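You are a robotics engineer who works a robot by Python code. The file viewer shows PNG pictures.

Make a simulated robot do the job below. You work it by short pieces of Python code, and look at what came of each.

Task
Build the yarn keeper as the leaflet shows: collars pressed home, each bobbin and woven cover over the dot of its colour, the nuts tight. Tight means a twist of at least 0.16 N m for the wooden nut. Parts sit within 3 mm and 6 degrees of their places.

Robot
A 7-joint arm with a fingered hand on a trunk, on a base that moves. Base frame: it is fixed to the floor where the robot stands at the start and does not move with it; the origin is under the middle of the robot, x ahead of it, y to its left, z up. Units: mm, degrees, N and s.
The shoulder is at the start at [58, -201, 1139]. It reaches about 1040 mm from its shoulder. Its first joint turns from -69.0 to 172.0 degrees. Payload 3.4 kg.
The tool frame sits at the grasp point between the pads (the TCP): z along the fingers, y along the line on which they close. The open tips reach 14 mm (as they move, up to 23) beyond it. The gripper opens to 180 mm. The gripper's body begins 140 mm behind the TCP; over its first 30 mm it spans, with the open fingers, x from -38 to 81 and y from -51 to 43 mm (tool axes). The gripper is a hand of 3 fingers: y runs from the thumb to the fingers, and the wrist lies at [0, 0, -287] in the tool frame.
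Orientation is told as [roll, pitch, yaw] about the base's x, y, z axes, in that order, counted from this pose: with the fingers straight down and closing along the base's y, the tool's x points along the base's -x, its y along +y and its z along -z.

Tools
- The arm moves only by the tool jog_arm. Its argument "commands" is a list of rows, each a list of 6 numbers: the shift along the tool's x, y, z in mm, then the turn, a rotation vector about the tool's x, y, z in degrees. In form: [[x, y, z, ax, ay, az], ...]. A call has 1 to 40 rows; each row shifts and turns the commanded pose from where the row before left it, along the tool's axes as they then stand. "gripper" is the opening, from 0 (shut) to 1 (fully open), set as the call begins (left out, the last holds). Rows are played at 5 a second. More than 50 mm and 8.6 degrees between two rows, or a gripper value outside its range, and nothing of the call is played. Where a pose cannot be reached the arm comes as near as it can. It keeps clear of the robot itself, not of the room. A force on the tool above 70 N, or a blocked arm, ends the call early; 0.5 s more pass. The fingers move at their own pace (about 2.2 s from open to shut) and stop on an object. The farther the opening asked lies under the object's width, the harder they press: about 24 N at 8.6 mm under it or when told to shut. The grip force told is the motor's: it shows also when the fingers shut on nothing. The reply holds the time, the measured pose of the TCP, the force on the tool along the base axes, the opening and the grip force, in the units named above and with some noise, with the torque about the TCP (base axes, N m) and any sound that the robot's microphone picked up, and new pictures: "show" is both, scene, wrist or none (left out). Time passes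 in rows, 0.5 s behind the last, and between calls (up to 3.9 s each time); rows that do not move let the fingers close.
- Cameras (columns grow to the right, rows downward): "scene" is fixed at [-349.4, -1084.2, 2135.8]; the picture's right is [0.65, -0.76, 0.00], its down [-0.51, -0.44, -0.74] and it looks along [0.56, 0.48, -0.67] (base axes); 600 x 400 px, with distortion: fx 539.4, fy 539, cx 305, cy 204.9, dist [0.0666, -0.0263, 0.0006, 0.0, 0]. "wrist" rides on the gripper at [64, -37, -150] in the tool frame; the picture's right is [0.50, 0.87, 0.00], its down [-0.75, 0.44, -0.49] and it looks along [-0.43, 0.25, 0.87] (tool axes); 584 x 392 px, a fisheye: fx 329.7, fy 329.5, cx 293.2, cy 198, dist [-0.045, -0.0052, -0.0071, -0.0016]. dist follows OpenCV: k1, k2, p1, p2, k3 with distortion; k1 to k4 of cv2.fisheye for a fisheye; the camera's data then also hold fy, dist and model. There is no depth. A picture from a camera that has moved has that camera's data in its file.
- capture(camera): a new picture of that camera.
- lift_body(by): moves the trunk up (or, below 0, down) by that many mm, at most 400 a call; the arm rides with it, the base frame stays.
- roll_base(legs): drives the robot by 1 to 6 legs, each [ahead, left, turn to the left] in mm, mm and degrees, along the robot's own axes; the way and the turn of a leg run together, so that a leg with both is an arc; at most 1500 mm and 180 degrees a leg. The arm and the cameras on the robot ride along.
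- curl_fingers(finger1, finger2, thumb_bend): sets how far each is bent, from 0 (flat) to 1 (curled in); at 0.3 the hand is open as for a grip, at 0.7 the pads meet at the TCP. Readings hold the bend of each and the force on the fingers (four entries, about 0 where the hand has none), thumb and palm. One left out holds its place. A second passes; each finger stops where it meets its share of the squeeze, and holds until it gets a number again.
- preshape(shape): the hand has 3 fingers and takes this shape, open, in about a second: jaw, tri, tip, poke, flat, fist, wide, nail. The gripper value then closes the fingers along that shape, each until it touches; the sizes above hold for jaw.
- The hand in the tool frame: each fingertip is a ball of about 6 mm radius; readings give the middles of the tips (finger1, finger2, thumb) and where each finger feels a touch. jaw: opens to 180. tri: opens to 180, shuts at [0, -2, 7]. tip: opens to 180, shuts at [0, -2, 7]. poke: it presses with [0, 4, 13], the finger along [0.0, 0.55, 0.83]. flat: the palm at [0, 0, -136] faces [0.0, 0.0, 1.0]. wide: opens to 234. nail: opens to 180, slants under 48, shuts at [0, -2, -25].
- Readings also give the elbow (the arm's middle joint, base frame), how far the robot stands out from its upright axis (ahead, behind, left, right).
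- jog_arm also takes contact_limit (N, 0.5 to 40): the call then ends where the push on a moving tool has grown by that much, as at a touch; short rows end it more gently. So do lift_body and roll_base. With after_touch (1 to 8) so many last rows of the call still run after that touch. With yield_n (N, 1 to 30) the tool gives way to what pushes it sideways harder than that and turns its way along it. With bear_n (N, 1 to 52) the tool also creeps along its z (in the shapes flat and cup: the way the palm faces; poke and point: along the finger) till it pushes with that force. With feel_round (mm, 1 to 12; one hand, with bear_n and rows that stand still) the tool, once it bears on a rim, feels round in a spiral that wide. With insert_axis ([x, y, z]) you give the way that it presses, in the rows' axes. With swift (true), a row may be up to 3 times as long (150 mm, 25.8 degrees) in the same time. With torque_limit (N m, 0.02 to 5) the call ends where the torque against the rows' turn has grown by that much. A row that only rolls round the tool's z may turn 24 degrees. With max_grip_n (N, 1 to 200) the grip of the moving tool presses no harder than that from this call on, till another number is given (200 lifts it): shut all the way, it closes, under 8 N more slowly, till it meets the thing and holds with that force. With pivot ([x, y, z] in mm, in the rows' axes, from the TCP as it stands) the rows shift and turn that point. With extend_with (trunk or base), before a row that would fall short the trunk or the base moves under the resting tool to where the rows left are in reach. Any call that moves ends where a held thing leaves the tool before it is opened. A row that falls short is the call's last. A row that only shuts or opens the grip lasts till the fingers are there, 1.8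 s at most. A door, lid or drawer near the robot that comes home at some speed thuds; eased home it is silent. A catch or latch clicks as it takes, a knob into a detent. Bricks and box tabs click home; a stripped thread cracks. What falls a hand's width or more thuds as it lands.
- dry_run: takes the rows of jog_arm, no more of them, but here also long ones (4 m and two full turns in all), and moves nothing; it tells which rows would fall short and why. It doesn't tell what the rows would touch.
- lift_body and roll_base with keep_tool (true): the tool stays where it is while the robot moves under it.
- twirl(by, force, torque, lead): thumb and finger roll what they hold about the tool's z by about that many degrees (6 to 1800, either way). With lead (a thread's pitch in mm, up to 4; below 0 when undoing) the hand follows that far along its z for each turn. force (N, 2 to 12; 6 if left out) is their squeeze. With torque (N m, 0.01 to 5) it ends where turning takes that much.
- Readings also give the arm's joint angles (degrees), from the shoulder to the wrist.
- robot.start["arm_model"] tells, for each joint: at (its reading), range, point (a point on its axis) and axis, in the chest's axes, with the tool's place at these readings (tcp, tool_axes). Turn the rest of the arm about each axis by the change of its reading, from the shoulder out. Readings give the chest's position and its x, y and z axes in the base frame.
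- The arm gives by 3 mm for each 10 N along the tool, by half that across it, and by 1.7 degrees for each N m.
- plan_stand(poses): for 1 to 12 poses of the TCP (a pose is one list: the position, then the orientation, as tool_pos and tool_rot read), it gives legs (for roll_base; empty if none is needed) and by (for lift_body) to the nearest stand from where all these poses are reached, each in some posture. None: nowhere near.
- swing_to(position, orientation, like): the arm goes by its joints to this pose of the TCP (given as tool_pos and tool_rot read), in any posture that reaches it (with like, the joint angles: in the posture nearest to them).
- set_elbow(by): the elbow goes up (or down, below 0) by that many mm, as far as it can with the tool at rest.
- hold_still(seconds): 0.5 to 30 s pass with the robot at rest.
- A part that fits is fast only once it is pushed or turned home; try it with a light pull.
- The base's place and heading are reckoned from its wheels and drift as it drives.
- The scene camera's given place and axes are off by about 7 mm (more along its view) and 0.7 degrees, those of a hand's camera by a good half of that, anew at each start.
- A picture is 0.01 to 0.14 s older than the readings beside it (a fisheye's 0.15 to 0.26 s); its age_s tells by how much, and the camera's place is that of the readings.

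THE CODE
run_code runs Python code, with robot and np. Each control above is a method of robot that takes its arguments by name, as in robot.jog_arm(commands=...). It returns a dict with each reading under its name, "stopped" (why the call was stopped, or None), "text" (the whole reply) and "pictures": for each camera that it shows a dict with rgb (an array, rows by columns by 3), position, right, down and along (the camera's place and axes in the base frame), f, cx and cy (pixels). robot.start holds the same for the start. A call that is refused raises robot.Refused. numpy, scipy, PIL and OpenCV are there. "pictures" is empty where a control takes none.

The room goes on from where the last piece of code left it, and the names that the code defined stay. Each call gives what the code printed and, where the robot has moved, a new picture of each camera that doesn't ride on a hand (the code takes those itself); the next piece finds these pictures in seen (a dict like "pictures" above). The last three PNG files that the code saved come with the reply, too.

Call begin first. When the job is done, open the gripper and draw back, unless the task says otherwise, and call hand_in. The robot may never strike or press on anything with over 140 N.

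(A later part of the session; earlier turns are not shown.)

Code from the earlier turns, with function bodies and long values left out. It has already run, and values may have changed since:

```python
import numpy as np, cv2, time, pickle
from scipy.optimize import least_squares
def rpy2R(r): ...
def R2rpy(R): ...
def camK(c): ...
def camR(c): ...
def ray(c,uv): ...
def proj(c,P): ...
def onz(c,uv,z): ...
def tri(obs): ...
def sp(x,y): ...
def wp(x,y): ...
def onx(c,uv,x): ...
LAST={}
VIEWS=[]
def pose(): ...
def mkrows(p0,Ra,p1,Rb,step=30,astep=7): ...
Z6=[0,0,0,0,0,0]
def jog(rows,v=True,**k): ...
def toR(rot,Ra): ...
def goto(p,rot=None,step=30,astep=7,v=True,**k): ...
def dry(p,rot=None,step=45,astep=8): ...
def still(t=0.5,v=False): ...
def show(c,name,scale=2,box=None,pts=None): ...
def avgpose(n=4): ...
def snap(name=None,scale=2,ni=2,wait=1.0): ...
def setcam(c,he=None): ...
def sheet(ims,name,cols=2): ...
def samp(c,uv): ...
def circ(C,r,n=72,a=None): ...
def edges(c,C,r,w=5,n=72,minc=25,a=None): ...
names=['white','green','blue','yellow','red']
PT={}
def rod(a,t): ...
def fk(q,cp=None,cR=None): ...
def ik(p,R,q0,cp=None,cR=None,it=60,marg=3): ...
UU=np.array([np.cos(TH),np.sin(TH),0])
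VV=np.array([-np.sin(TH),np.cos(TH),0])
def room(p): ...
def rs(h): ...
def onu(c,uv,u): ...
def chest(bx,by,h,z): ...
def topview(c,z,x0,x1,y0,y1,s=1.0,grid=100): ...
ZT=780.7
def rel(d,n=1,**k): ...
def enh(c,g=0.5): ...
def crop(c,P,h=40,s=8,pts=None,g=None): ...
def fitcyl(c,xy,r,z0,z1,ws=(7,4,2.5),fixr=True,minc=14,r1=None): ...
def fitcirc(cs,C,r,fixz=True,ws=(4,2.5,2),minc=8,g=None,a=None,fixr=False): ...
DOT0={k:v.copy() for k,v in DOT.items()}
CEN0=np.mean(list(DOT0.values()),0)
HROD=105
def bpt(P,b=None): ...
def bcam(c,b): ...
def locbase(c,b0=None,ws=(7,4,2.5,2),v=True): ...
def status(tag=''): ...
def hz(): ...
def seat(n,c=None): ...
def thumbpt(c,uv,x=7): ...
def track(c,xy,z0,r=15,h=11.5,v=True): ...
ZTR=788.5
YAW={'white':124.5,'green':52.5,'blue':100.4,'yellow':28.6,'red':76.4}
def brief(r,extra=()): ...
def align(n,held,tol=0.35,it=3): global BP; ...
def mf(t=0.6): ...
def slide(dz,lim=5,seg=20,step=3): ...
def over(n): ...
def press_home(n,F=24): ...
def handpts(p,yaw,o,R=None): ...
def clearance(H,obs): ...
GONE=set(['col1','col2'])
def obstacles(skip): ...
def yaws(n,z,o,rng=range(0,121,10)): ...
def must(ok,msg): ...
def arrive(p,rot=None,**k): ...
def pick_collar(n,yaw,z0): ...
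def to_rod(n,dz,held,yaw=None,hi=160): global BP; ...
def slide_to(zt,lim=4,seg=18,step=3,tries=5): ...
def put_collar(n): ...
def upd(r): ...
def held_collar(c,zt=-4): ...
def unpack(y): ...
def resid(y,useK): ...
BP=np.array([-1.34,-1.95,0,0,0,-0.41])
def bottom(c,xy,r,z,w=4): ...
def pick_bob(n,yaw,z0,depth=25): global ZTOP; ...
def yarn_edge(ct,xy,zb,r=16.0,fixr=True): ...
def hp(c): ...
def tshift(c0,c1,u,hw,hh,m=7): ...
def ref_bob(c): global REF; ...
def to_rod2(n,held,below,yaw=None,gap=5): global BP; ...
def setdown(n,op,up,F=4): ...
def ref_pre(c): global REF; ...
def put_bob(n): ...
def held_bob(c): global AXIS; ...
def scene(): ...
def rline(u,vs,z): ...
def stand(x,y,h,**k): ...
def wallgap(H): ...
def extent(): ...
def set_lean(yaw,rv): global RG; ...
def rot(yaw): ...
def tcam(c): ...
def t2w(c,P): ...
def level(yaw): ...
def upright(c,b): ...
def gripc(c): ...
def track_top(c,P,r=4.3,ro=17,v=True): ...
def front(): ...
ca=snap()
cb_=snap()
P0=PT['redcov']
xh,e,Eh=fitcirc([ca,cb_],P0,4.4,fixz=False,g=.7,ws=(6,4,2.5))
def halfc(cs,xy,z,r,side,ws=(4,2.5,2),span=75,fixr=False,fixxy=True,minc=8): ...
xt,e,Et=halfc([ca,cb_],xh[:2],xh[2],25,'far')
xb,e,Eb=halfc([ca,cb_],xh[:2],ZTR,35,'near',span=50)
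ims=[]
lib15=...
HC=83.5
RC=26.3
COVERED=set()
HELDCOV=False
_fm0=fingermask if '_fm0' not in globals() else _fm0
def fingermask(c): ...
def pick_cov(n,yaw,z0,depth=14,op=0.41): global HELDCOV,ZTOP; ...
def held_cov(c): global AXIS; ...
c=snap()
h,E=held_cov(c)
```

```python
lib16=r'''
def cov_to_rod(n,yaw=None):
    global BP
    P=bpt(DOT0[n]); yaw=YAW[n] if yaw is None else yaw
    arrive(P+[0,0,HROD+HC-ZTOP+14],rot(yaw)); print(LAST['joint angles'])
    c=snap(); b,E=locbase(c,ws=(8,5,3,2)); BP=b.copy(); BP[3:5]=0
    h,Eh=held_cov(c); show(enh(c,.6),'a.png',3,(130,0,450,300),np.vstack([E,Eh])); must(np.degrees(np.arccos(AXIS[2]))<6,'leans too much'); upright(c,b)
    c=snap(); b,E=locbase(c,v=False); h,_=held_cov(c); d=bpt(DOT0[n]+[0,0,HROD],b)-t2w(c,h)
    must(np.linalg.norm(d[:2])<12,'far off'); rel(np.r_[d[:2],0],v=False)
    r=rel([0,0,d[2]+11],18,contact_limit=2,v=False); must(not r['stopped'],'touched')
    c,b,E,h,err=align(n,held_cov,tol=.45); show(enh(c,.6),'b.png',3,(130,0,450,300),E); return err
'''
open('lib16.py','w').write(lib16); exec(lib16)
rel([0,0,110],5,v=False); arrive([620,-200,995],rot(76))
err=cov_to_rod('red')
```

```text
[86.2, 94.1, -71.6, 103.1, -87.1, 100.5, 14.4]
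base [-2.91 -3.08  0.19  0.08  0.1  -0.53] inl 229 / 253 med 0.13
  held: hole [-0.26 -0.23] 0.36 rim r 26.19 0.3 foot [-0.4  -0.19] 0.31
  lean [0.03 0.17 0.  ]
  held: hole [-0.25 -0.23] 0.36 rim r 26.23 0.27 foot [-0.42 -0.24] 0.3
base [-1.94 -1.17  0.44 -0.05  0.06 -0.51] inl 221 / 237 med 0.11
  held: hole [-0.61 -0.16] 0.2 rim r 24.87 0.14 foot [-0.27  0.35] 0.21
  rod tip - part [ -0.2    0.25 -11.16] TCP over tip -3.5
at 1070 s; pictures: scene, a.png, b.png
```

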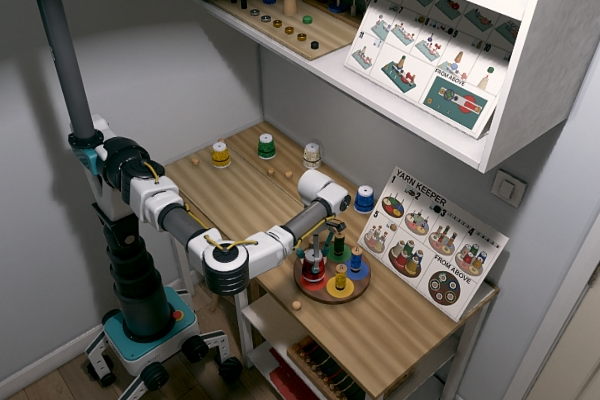

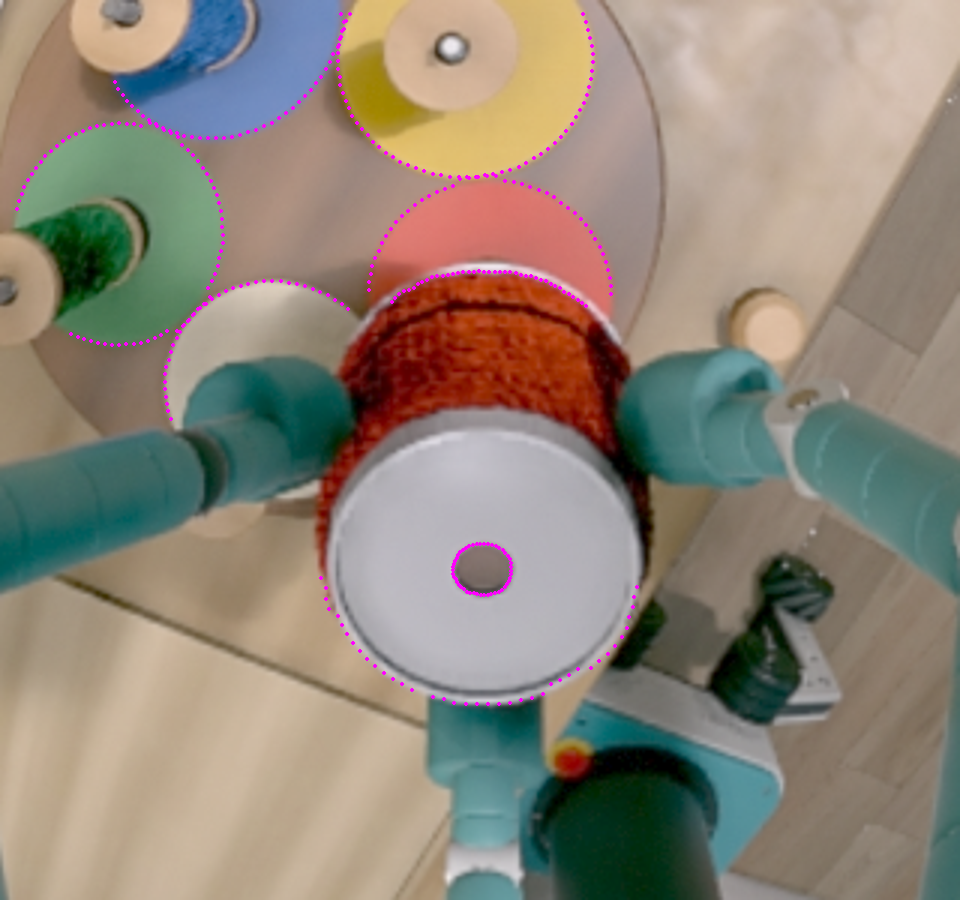

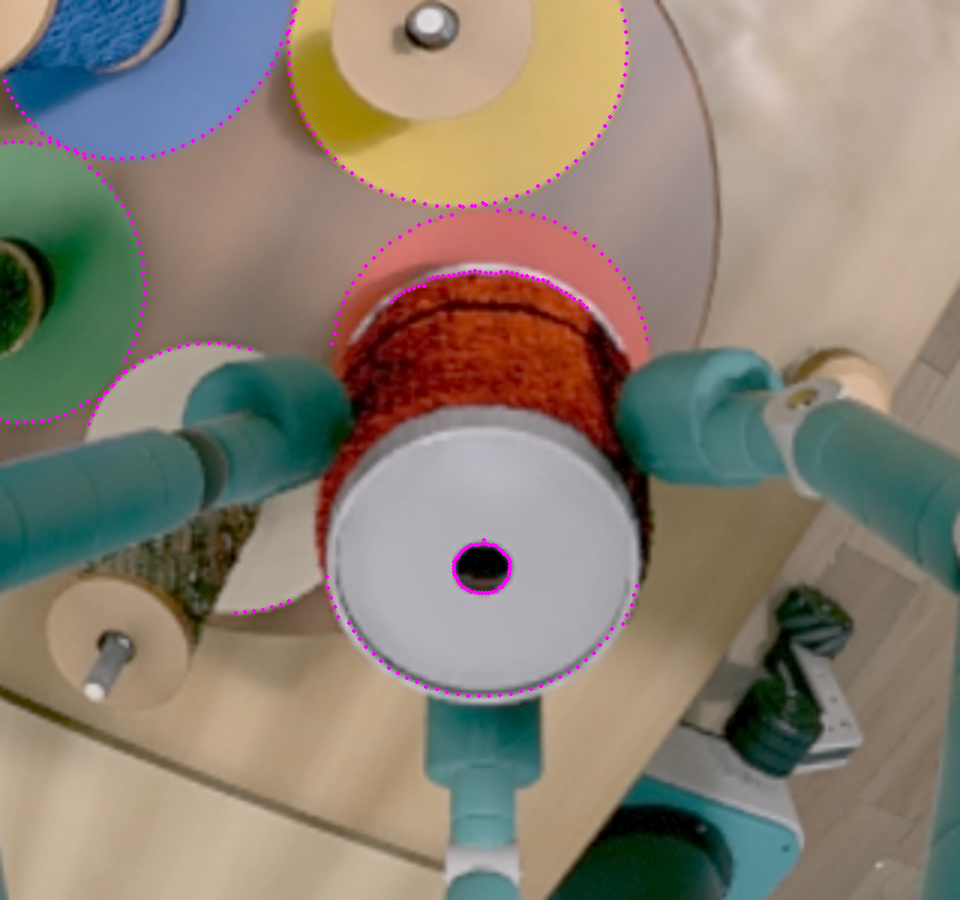

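```python
r=rel([0,0,-16],10,contact_limit=2); print(mf()); c=snap(); ims=[show(enh(c,.7),None,5,(230,130,360,250))]
if not r['stopped']:
    r=rel([0,0,-16],12,contact_limit=2.5); print(mf()); h,c=over('red'); print('TCP over dot',h,'top over dot',h+ZTOP); ims.append(show(enh(c,.7),None,5,(230,130,360,250)))
sheet(ims,'a.png')
```

```text
t 1072.1 pos [489.7, -414.7, 890.6] rot [-0.1, -0.1, 76.4] F [0.1, -0.5, -0.5] T [-0.01, -0.01, 0.01] open 55.2 gf 9.4 | stop: None
[-0.57  0.21 -0.05]
t 1076.0 pos [488.1, -416.5, 883.1] rot [-0.1, -0.1, 76.4] F [-0.5, 0.3, 1.8] T [-0.04, -0.01, 0.01] open 55.3 gf 9.2 | stop: stopped in row 9: the force on the tool changed by as much as was asked; the commanded pose now lies on the row's line, as far along as the tool got
[-0.14  0.6   1.77]
TCP over dot 78.30393366102328 top over dot 92.93948228376405
at 1078 s; pictures: scene, a.png
```

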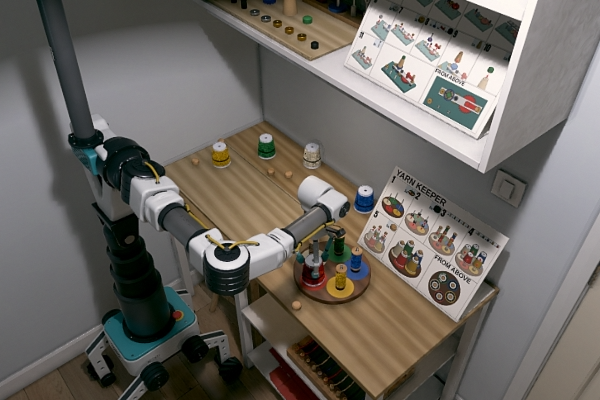

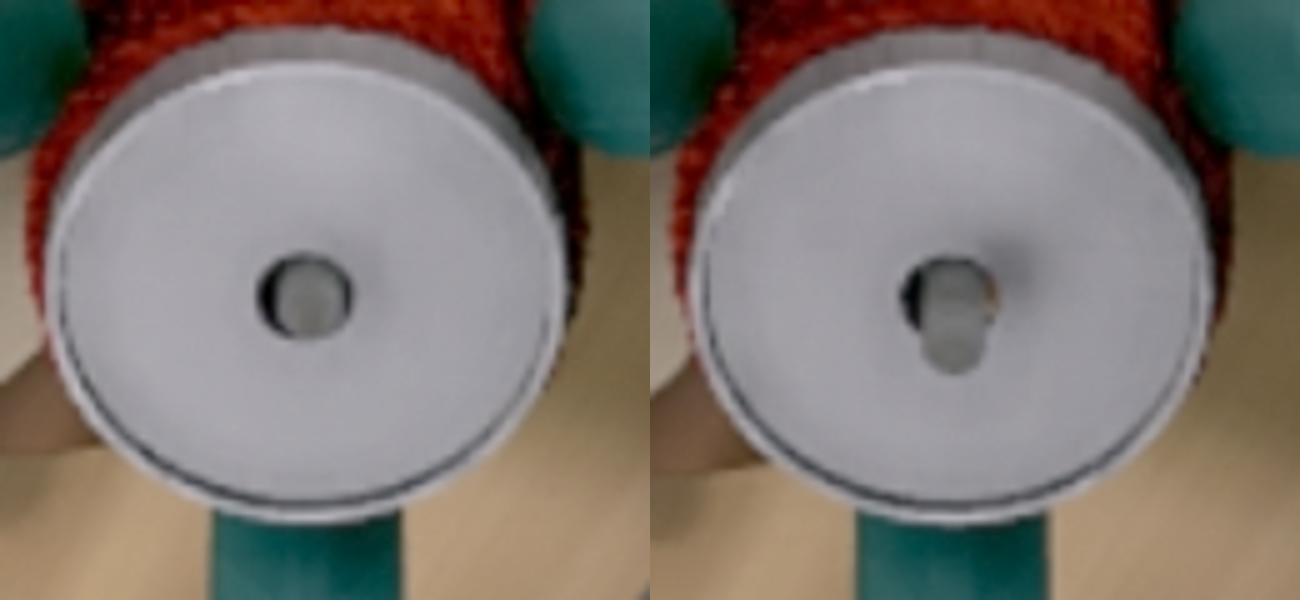

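```python
def cov_release(n):
    global HELDCOV
    jog([Z6]*6,gripper=0.41,v=False); HELDCOV=False; COVERED.add(n)
    r=rel([0,0,56],7,contact_limit=3,v=False); must(not r['stopped'],'caught going up')
    c=snap('c.png'); b,E=locbase(c); x,e,Eh=halfc([bcam(c,b)],DOT0[n][:2],CEN0[2]+93,RC,'far',fixr=True,fixxy=False); print('  cover top offset',x[:2]-DOT0[n][:2],e)
    rel([0,0,25],1,v=False)
def cov_put(n):
    r=rel([0,0,-16],10,contact_limit=2,v=False); must(not r['stopped'],'caught on the tip')
    r=rel([0,0,-16],12,contact_limit=2.5,v=False); F=mf(); h,c=over(n); print('  seat',F,'top over dot',round(h+ZTOP,2)); show(enh(c,.7),'a.png',5,(220,110,370,260))
    must(r['stopped'] and abs(h+ZTOP-93)<2.5,'seat?')
    cov_release(n)
cov_release('red')
arrive([620,-200,965],rot(76))
yaws('yelcov',858,74); print([ (y,wallgap(handpts(np.r_[PT['yelcov'][:2],858],y,74))) for y in (30,60,90)])
arrive([690,190,950],rot(60)); print(front(),LAST['joint angles'])
```

```text
base [-2.85 -3.    0.68 -0.11  0.02 -0.52] inl 234 / 245 med 0.11
  cover top offset [0.42 0.42] 0.17
yelcov [(0, 57, 'nut4'), (10, 60, 'nut4'), (20, 64, 'nut4'), (30, 69, 'nut4'), (40, 75, 'nut5'), (50, 75, 'nut4'), (60, 69, 'nut4'), (70, 64, 'nut4'), (80, 60, 'nut4'), (90, 57, 'nut4'), (100, 55, 'nut4'), (110, 55, 'nut4'), (120, 57, 'nut4')]
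[(30, (253, 60)), (60, (238, 56)), (90, (234, 70))]
(764, 430) [87.8, 7.5, -77.6, 82.4, -97.5, 100.6, 95.1]
at 1090 s; pictures: scene, c.png
```

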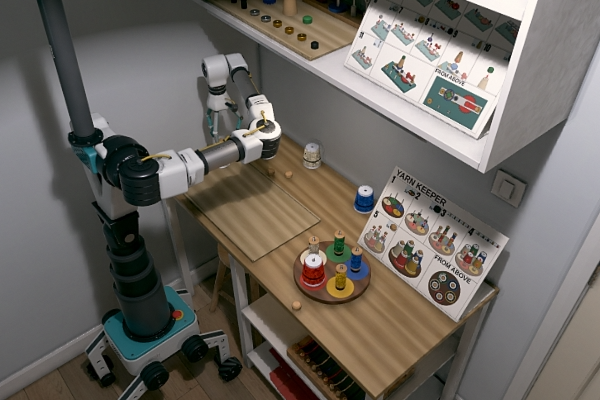

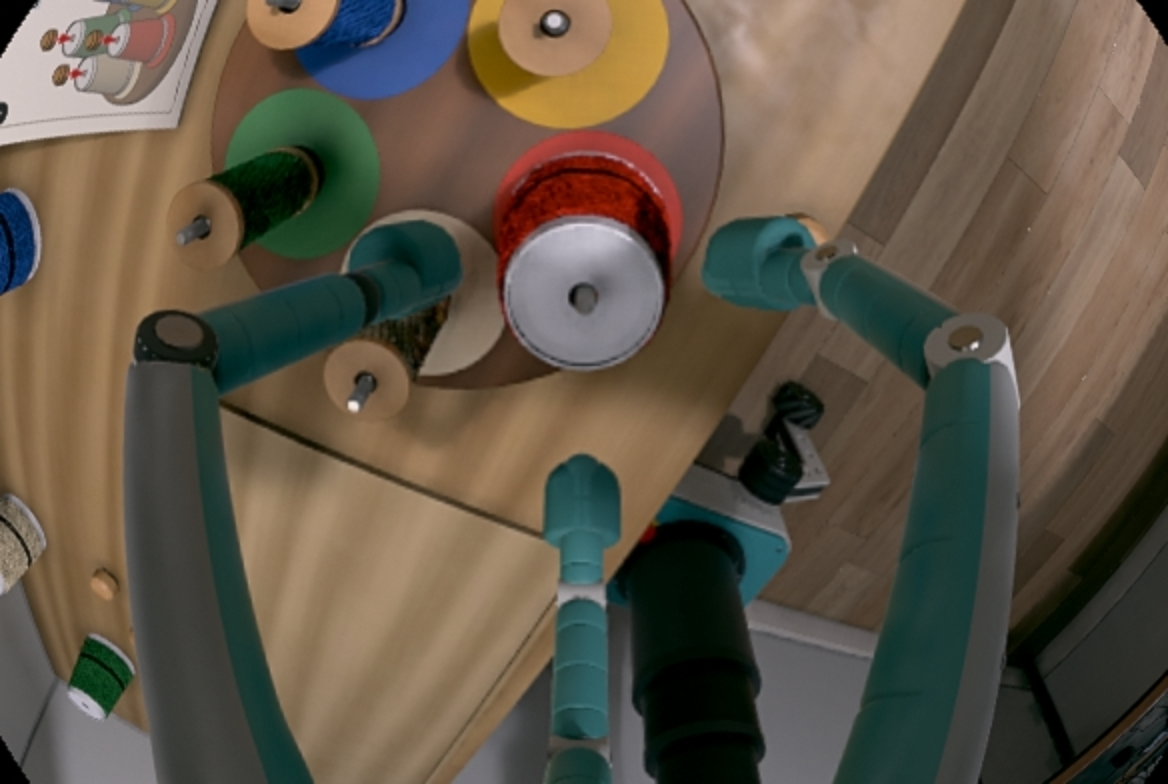

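```python
PT['yelcov'][:2]+=[-1,-2]
pick_cov('yelcov',85,ZTR)
c=snap(); h,E=held_cov(c)
rel([-10,-30,110],5,v=False); arrive([620,-200,995],rot(50))
err=cov_to_rod('yellow')
```

```text
front (780, 430)
top: hole [713.33 250.03] 0.24 rim [713.03 250.94  25.38] 0.08 off [2.52 0.7 ]
top: hole [714.01 249.91] 0.4 rim [713.97 250.71  25.4 ] 0.07 off [-0.38  0.18]
top: hole [713.95 249.07] 0.28 rim [714.56 248.1   25.96] 0.24 off [ 1.   -1.37]
t 1106.5 pos [713.1, 248.6, 857.5] rot [0.1, 0.1, 85.0] F [-0.3, 0.2, 1.9] T [0.0, 0.05, 0.02] open 54.3 gf 8.7 | stop: None
[[25.0, 16.0, 7.2], [-26.2, 15.4, 7.7], [0.5, -27.5, 6.0]]
  weight [-0.05  0.11  0.31]
  held: hole [-1.    0.63] 0.41 rim r 26.0 0.3 foot [-1.07  0.88] 0.17
[87.3, 88.8, -71.8, 85.5, -91.7, 102.0, 49.3]
base [-3.01 -2.18 -0.61 -0.02 -0.34 -0.58] inl 93 / 94 med 0.08
  held: hole [-0.95  0.11] 0.36 rim r 25.74 0.45 foot [-1.11  0.31] 0.22
  lean [ 0.03 -0.65  0.  ]
  held: hole [-0.98  0.09] 0.37 rim r 25.91 0.44 foot [-1.06  0.26] 0.22
base [-2.33 -2.89  1.11 -0.01  0.07 -0.73] inl 74 / 77 med 0.09
  held: hole [-1.41 -0.27] 0.23 rim r 25.98 0.38 foot [-0.88 -0.13] 0.19
  rod tip - part [  0.6    0.86 -10.64] TCP over tip -4.1
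  held: hole [-1.37 -0.26] 0.23 rim r 25.96 0.37 foot [-0.89 -0.07] 0.2
  rod tip - part [  0.42   0.44 -10.87] TCP over tip -3.9
  held: hole [-1.4  -0.15] 0.24 rim r 25.95 0.33 foot [-0.92  0.22] 0.2
  rod tip - part [ -0.46   0.23 -10.34] TCP over tip -4.4
at 1132 s; pictures: scene, a.png, b.png
```

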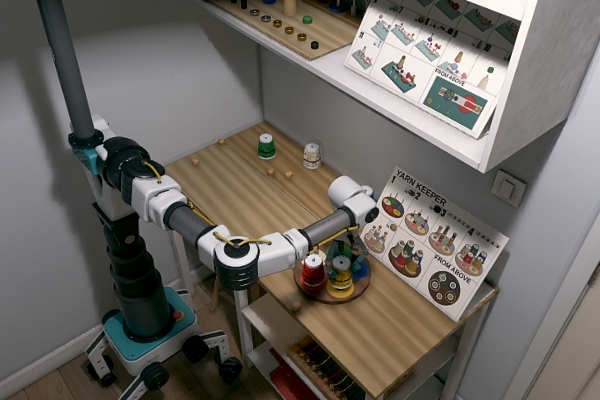

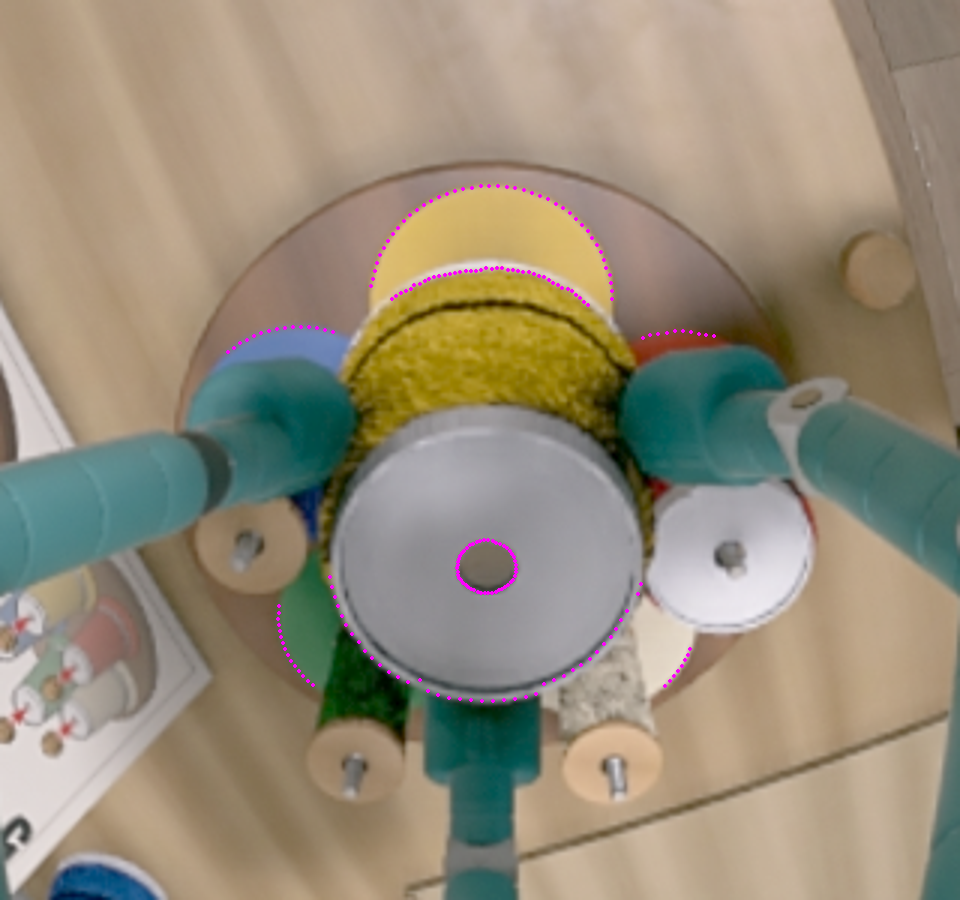

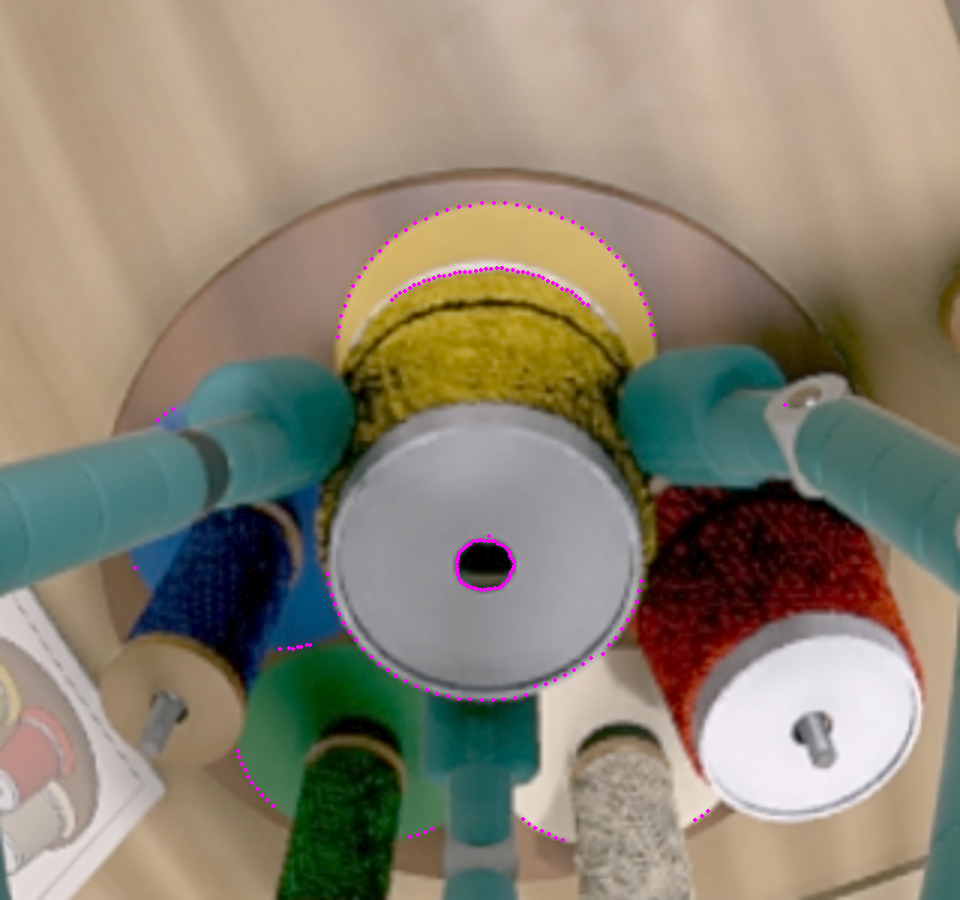

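```python
cov_put('yellow')
arrive([620,-200,965],rot(50))
print(room(PT['greencov']))
set_lean(21.5,-5*VV)
arrive([800,120,950],rot(21.5)); print(front(),LAST['joint angles'])
dry(PT['greencov']+[0,0,60],rot(21.5)); dry(PT['greencov']+[0,0,-15],rot(21.5))
c=snap('b.png')
```

```text
seat [ 0.24 -0.07  1.48] top over dot 93.79
base [-3.45 -2.7  -0.14 -0.03 -0.04 -0.62] inl 135 / 141 med 0.1
  cover top offset [ 0.64 -0.72] 0.26
[840.93 288.7  865.35]
(856, 430) [89.2, 10.2, -76.5, 68.9, -103.1, 97.6, 116.5]
every row is in reach
fingertips at the last pose, as now bent (base frame): [[832.0, 168.0, 913.0], [901.0, 194.0, 920.0], [890.0, 121.0, 920.0]]
every row is in reach
fingertips at the last pose, as now bent (base frame): [[832.0, 168.0, 838.0], [901.0, 194.0, 845.0], [890.0, 121.0, 845.0]]
at 1153 s; pictures: scene, a.png, c.png, b.png
```

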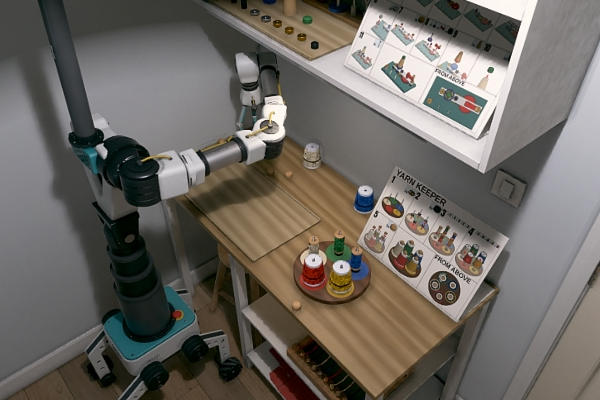

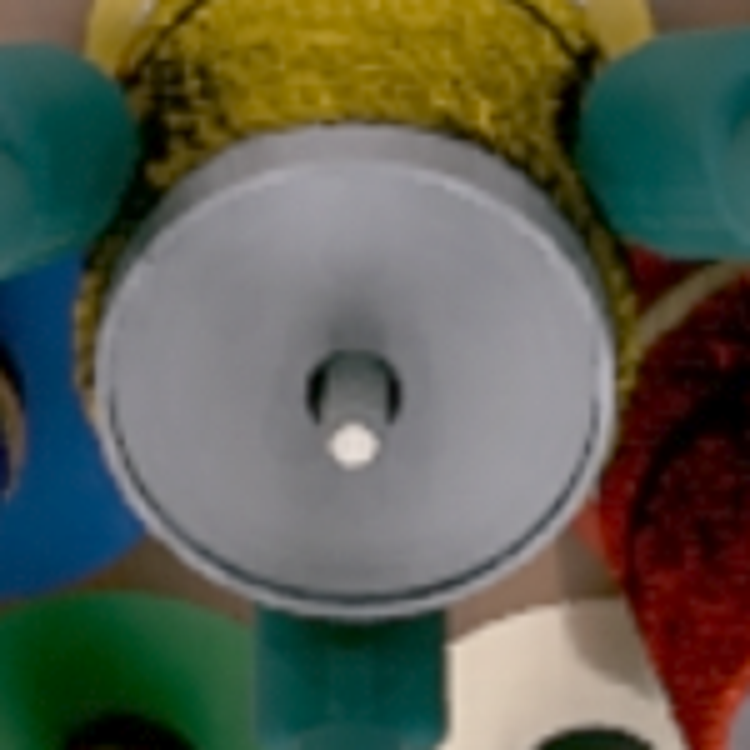

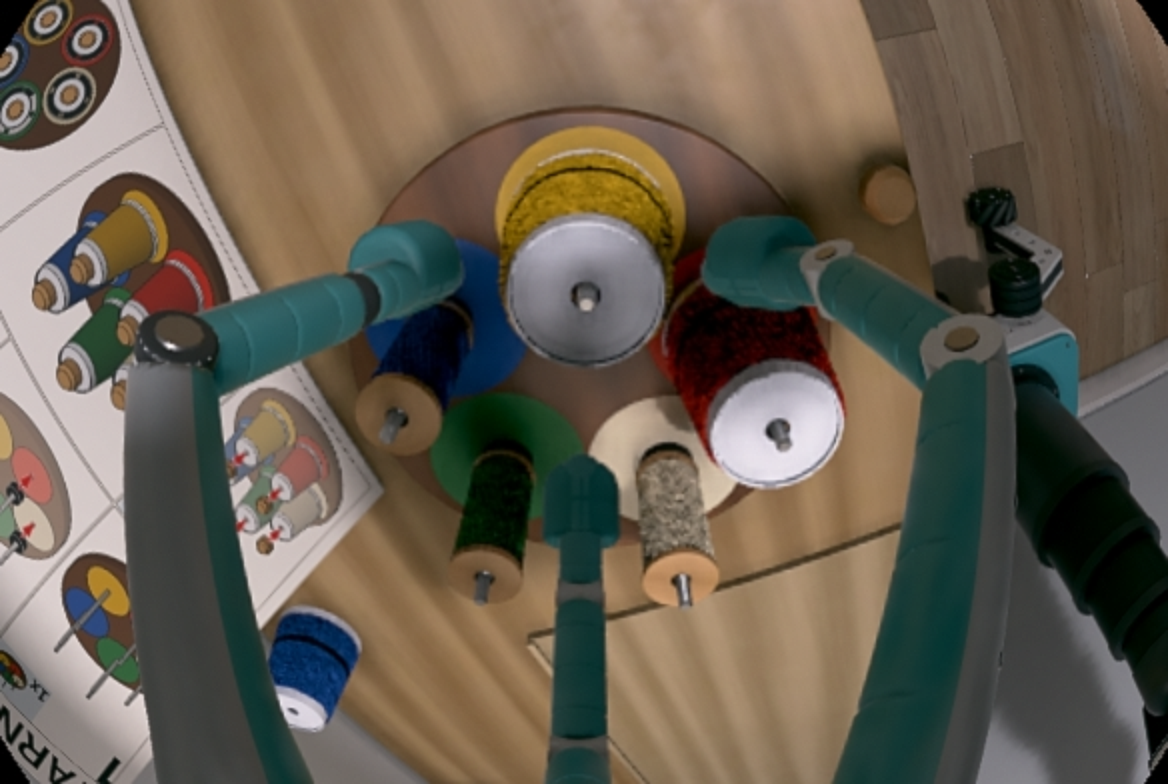

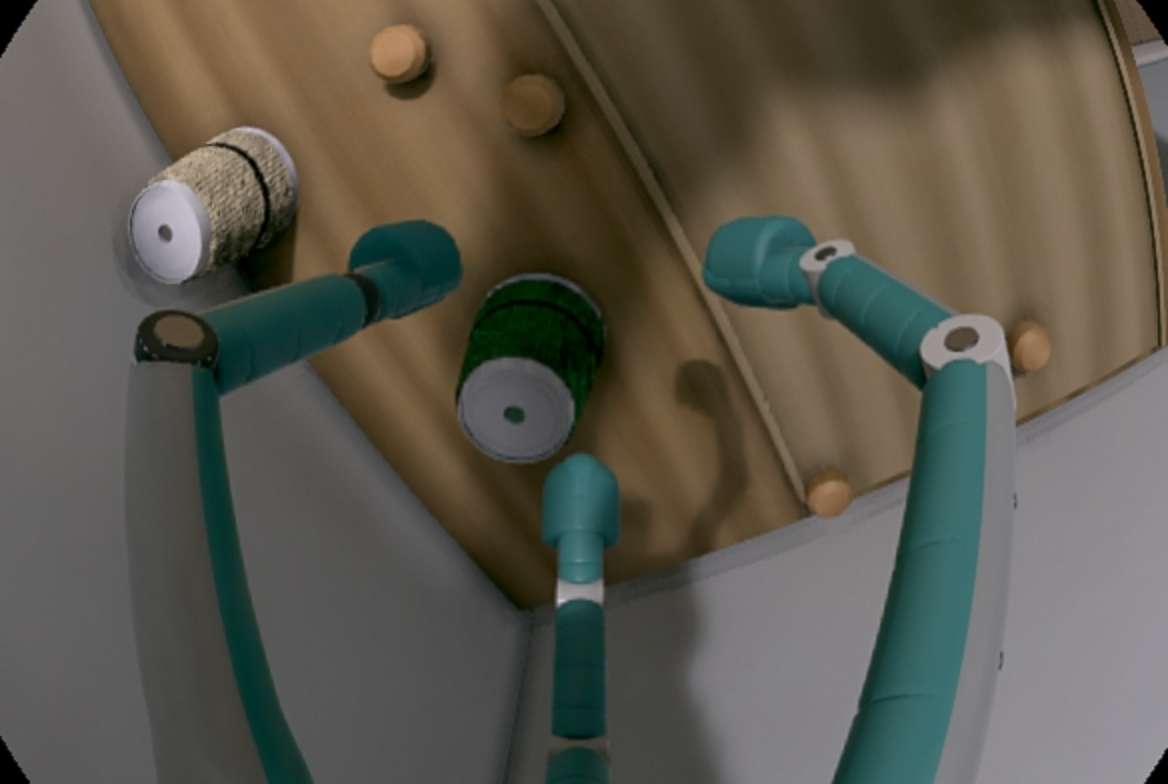

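```python
PT['greencov']=onz(c,wp(514,414),ZT+HC); PT['whitecov']=onz(c,wp(165,233),ZT+HC); print(PT['greencov'],PT['whitecov'],room(PT['whitecov']))
set_lean(30,-3*VV)
pick_cov('greencov',30,ZT); print(front(),LAST['joint angles'])
c=snap(); h,E=held_cov(c)
rel([-30,0,60],4,v=False); arrive([740,60,970],None); arrive([650,-200,995],rot(50))
err=cov_to_rod('green')
```

```text
[876.97 159.44 864.2 ] [951.5  -16.56 864.2 ] [943.5  124.26 864.2 ]
  front (923, 430)
top: hole [878.24 158.74] 0.2 rim [877.92 158.36  26.48] 0.34 off [0.01 0.09]
top: hole [877.97 159.67] 0.24 rim [878.13 159.29  26.74] 0.37 off [-0.83 -0.81]
top: hole [878.15 159.79] 0.24 rim [877.96 159.66  26.94] 0.37 off [ 0.16 -0.29]
t 1167.7 pos [876.3, 159.1, 850.4] rot [-1.9, -2.4, 29.9] F [-0.5, -0.2, 0.1] T [0.02, -0.02, -0.04] open 55.4 gf 8.5 | stop: None
[[24.7, 14.9, 7.7], [-26.1, 16.1, 6.6], [-0.5, -29.2, 6.6]]
  weight [-0.17 -0.31 -0.09]
(921, 430) [86.7, -5.4, -79.2, 36.0, -105.4, 88.8, 92.2]
  held: hole [ 0.62 -0.03] 0.41 rim r 26.76 0.32 foot [ 0.59 -0.27] 0.24
[86.4, 74.5, -69.0, 85.3, -93.2, 100.8, 39.3]
base [-2.19 -2.97  1.09 -0.31  0.09 -0.48] inl 191 / 211 med 0.14
  held: hole [0.17 0.12] 0.47 rim r 25.6 0.2 foot [ 1.05 -0.34] 0.28
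  lean [-0.17  0.89 -0.  ]
  held: hole [0.16 0.13] 0.47 rim r 25.6 0.22 foot [ 1.06 -0.34] 0.28
base [-3.71 -3.25 -0.62 -0.08 -0.08 -0.51] inl 173 / 189 med 0.1
  held: hole [ 0.65 -0.2 ] 0.23 rim r 25.21 0.18 foot [ 1.02 -0.29] 0.22
  rod tip - part [-0.66 -1.66 -9.03] TCP over tip -4.2
  held: hole [ 0.9  -0.28] 0.23 rim r 24.87 0.12 foot [ 0.51 -0.2 ] 0.29
  rod tip - part [-0.93  0.21 -9.69] TCP over tip -3.5
  held: hole [ 0.91 -0.23] 0.18 rim r 24.92 0.15 foot [ 0.6  -0.32] 0.23
  rod tip - part [  0.17  -0.31 -10.16] TCP over tip -3.1
at 1193 s; pictures: scene, a.png, b.png
```

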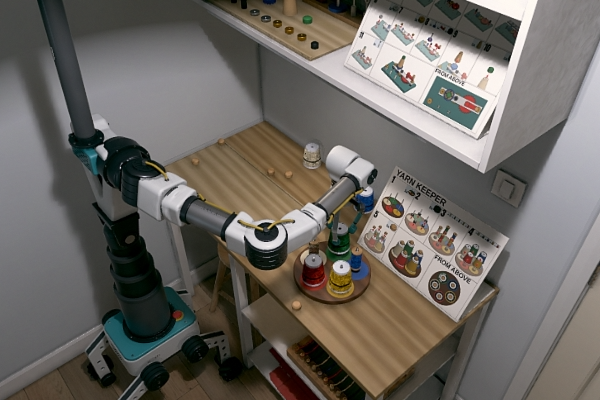

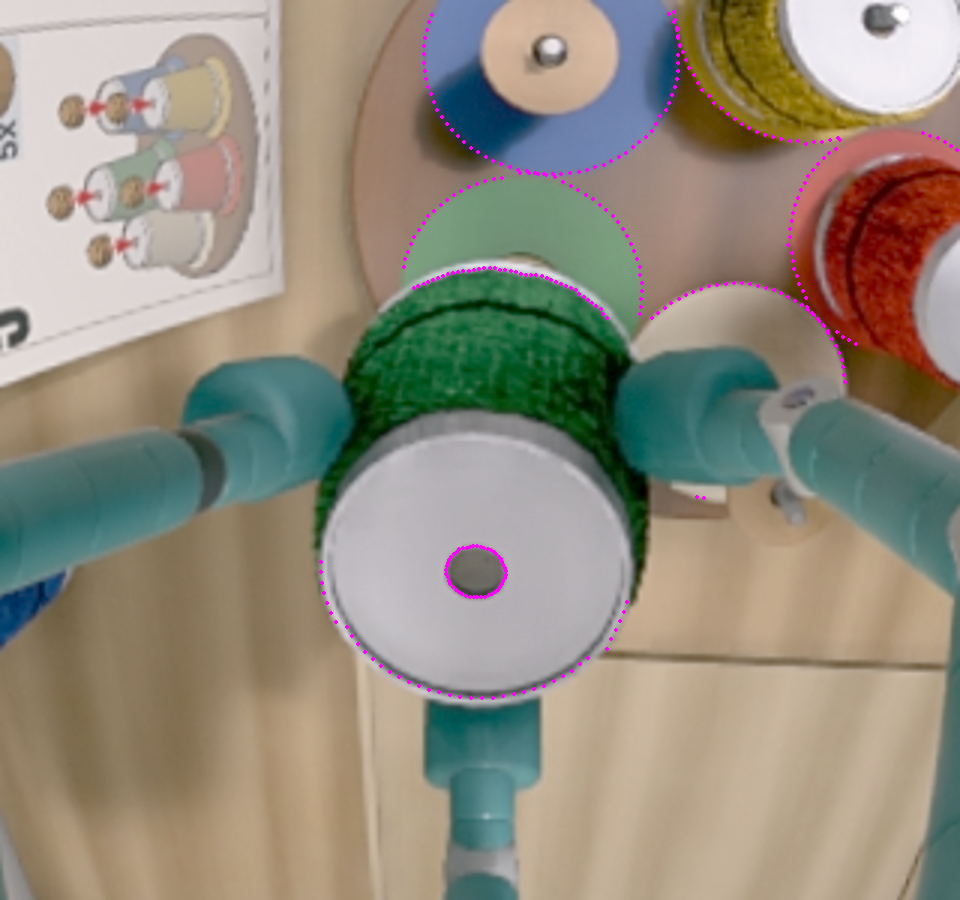

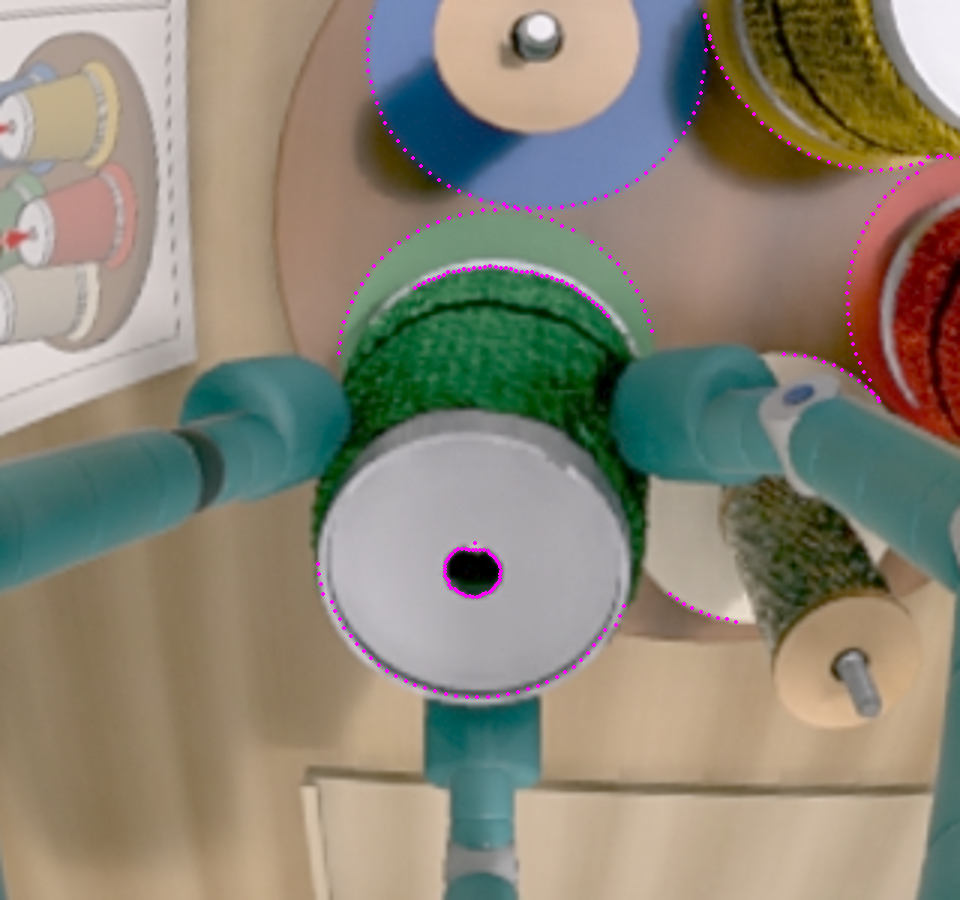

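```python
cov_put('green')
arrive([700,-260,965],rot(40))
set_lean(21.5,-6*VV)
arrive([800,-300,940],rot(21.5)); print(front(),LAST['joint angles'])
dry(PT['bluecov']+[0,0,60],rot(21.5)); dry(PT['bluecov']+[0,0,-15],rot(21.5))
arrive([850,-315,930],rot(21.5)); print(front(),LAST['joint angles'])
c=snap('b.png')
```

```text
seat [0.23 0.26 0.38] top over dot 92.03
base [-1.78 -1.56 -0.11 -0.14  0.07 -0.62] inl 178 / 197 med 0.13
  cover top offset [ 0.23 -1.41] 0.2
(876, 430) [84.4, 48.7, -69.1, 67.0, -103.2, 94.4, 76.3]
every row is in reach
fingertips at the last pose, as now bent (base frame): [[842.0, -320.0, 908.0], [911.0, -293.0, 914.0], [900.0, -366.0, 915.0]]
every row is in reach
fingertips at the last pose, as now bent (base frame): [[842.0, -320.0, 833.0], [911.0, -293.0, 839.0], [900.0, -367.0, 840.0]]
(929, 430) [86.0, 40.7, -69.7, 50.7, -105.4, 92.1, 67.9]
at 1211 s; pictures: scene, a.png, c.png, b.png
```

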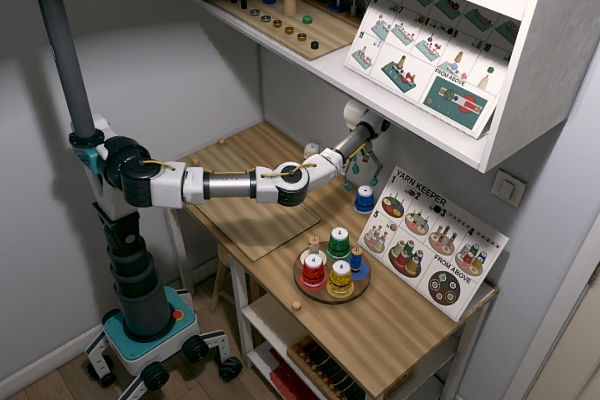

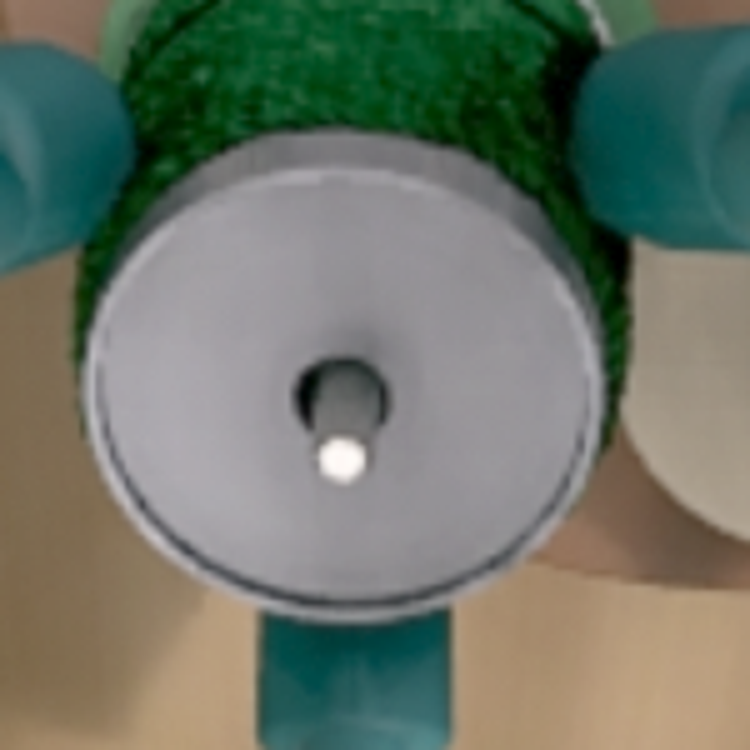

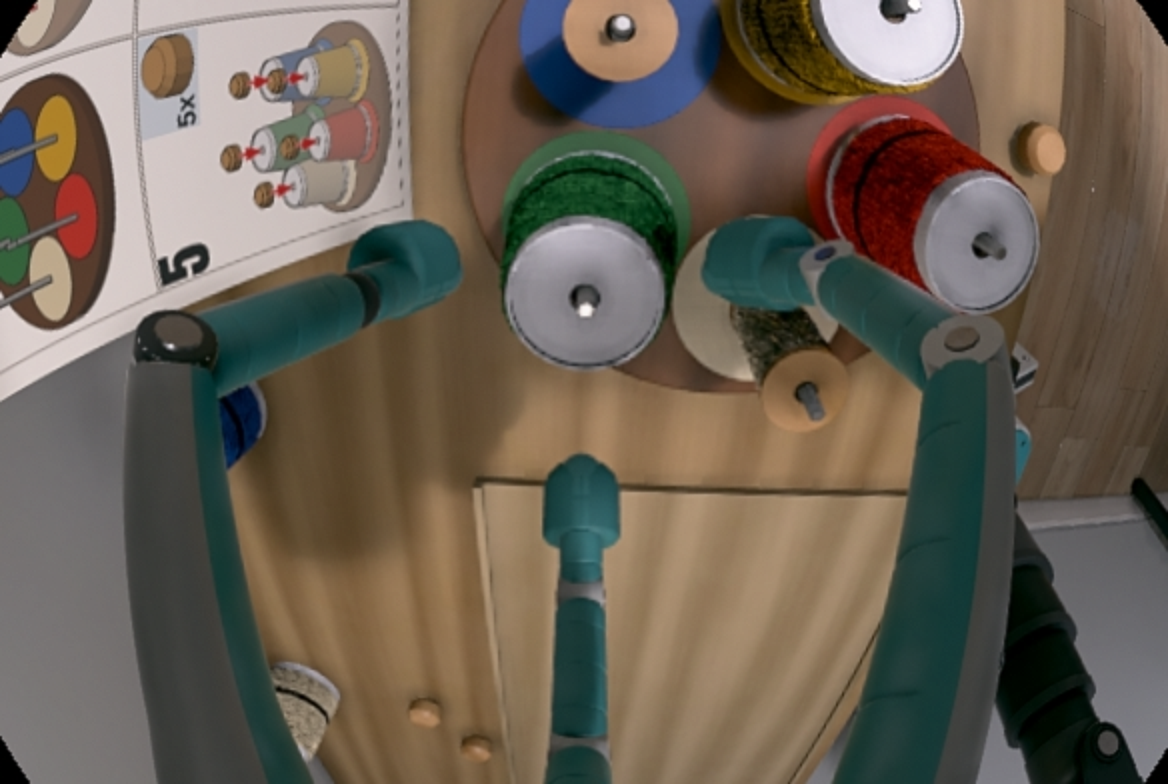

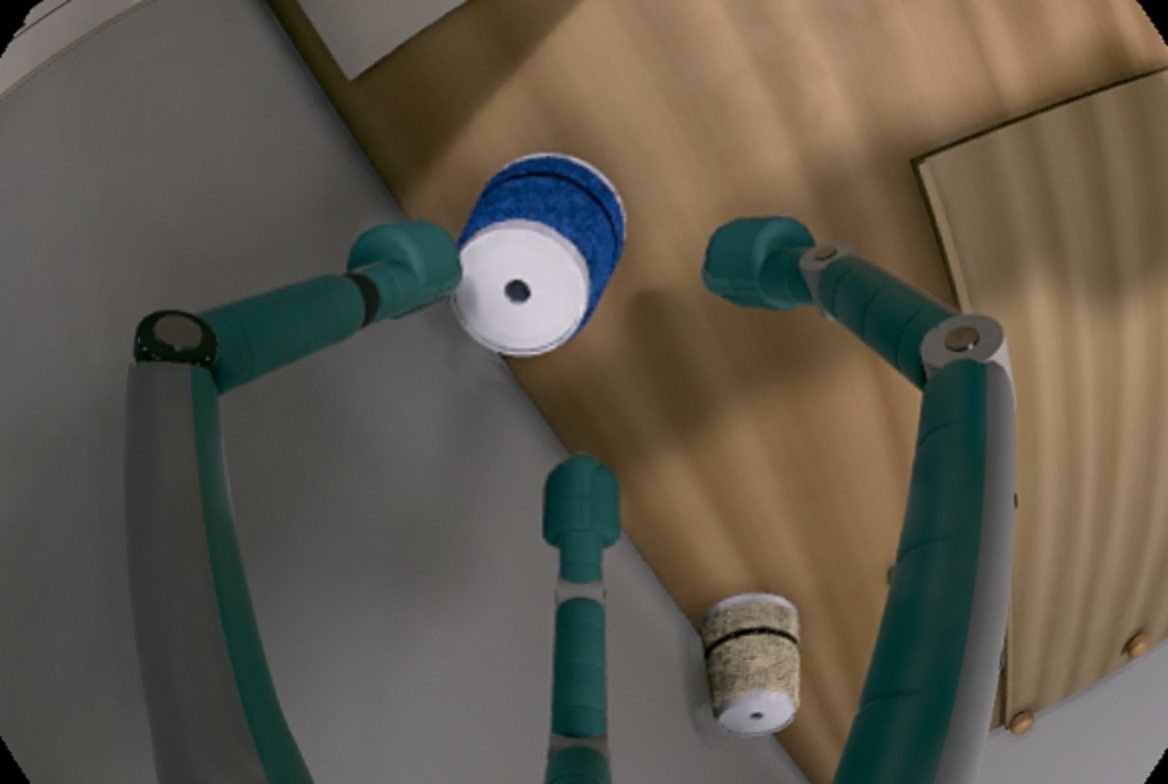

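```python
PT['bluecov']=onz(c,wp(517,291),ZT+HC); print(PT['bluecov'],room(PT['bluecov']),room(onz(c,wp(268,5),ZT)),room(onz(c,wp(505,362),ZT)),room(onz(c,wp(680,607),ZT)))
PT['whitecov']=onz(c,wp(757,716),ZT+HC); print(PT['whitecov'])
pick_cov('bluecov',21.5,ZT); print(front(),LAST['joint angles'])
c=snap(); h,E=held_cov(c)
rel(-40*UU+[0,0,40],4,v=False); arrive([740,-280,995],None); arrive([660,-330,995],rot(80))
err=cov_to_rod('blue')
```

```text
[ 880.96 -327.6   864.2 ] [ 919.71 -193.78  864.2 ] [ 980.09 -373.38  780.7 ] [ 982.   -139.77  780.7 ] [983.42  80.27 780.7 ]
[951.28 -23.48 864.2 ]
  front (961, 430)
top: hole [ 881.99 -326.44] 0.14 rim [ 881.6  -326.64   26.68] 0.33 off [-0.2   1.65]
top: hole [ 881.51 -326.84] 0.25 rim [ 881.17 -326.96   27.02] 0.25 off [-0.16  0.4 ]
top: hole [ 880.85 -326.94] 0.29 rim [ 880.73 -327.31   26.93] 0.31 off [-0.5   0.33]
t 1225.7 pos [879.6, -326.0, 849.6] rot [-2.7, -5.2, 21.4] F [0.2, -0.8, 0.4] T [0.03, 0.01, -0.01] open 56.3 gf 8.8 | stop: None
[[27.3, 16.3, 7.9], [-25.6, 15.6, 8.0], [1.0, -30.2, 7.3]]
  weight [ 0.25 -0.11 -0.41]
(959, 430) [83.8, 34.3, -70.2, 36.7, -106.4, 86.0, 60.9]
  held: hole [-0.42 -0.03] 0.46 rim r 26.15 0.34 foot [ 0.43 -1.04] 0.16
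[82.6, 76.6, -64.4, 70.6, -92.0, 102.3, -24.9]
base [-2.33 -2.65 -0.29 -0.14  0.03 -0.7 ] inl 89 / 91 med 0.1
  held: hole [-0.38 -0.31] 0.35 rim r 26.38 0.23 foot [ 0.25 -0.9 ] 0.15
  lean [-0.11  0.79 -0.  ]
  held: hole [-0.2  -0.47] 0.33 rim r 26.5 0.2 foot [ 0.4  -0.57] 0.16
base [-1.99 -2.17 -0.92  0.04 -0.06 -0.54] inl 48 / 50 med 0.07
  held: hole [-0.82 -0.5 ] 0.28 rim r 26.2 0.47 foot [ 0.68 -1.09] 0.16
  rod tip - part [-0.13 -2.23 -9.68] TCP over tip -5.0
  held: hole [-0.69 -0.47] 0.25 rim r 26.08 0.46 foot [ 0.64 -1.04] 0.17
  rod tip - part [-0.    0.1  -9.06] TCP over tip -5.7
at 1247 s; pictures: scene, a.png, b.png
```

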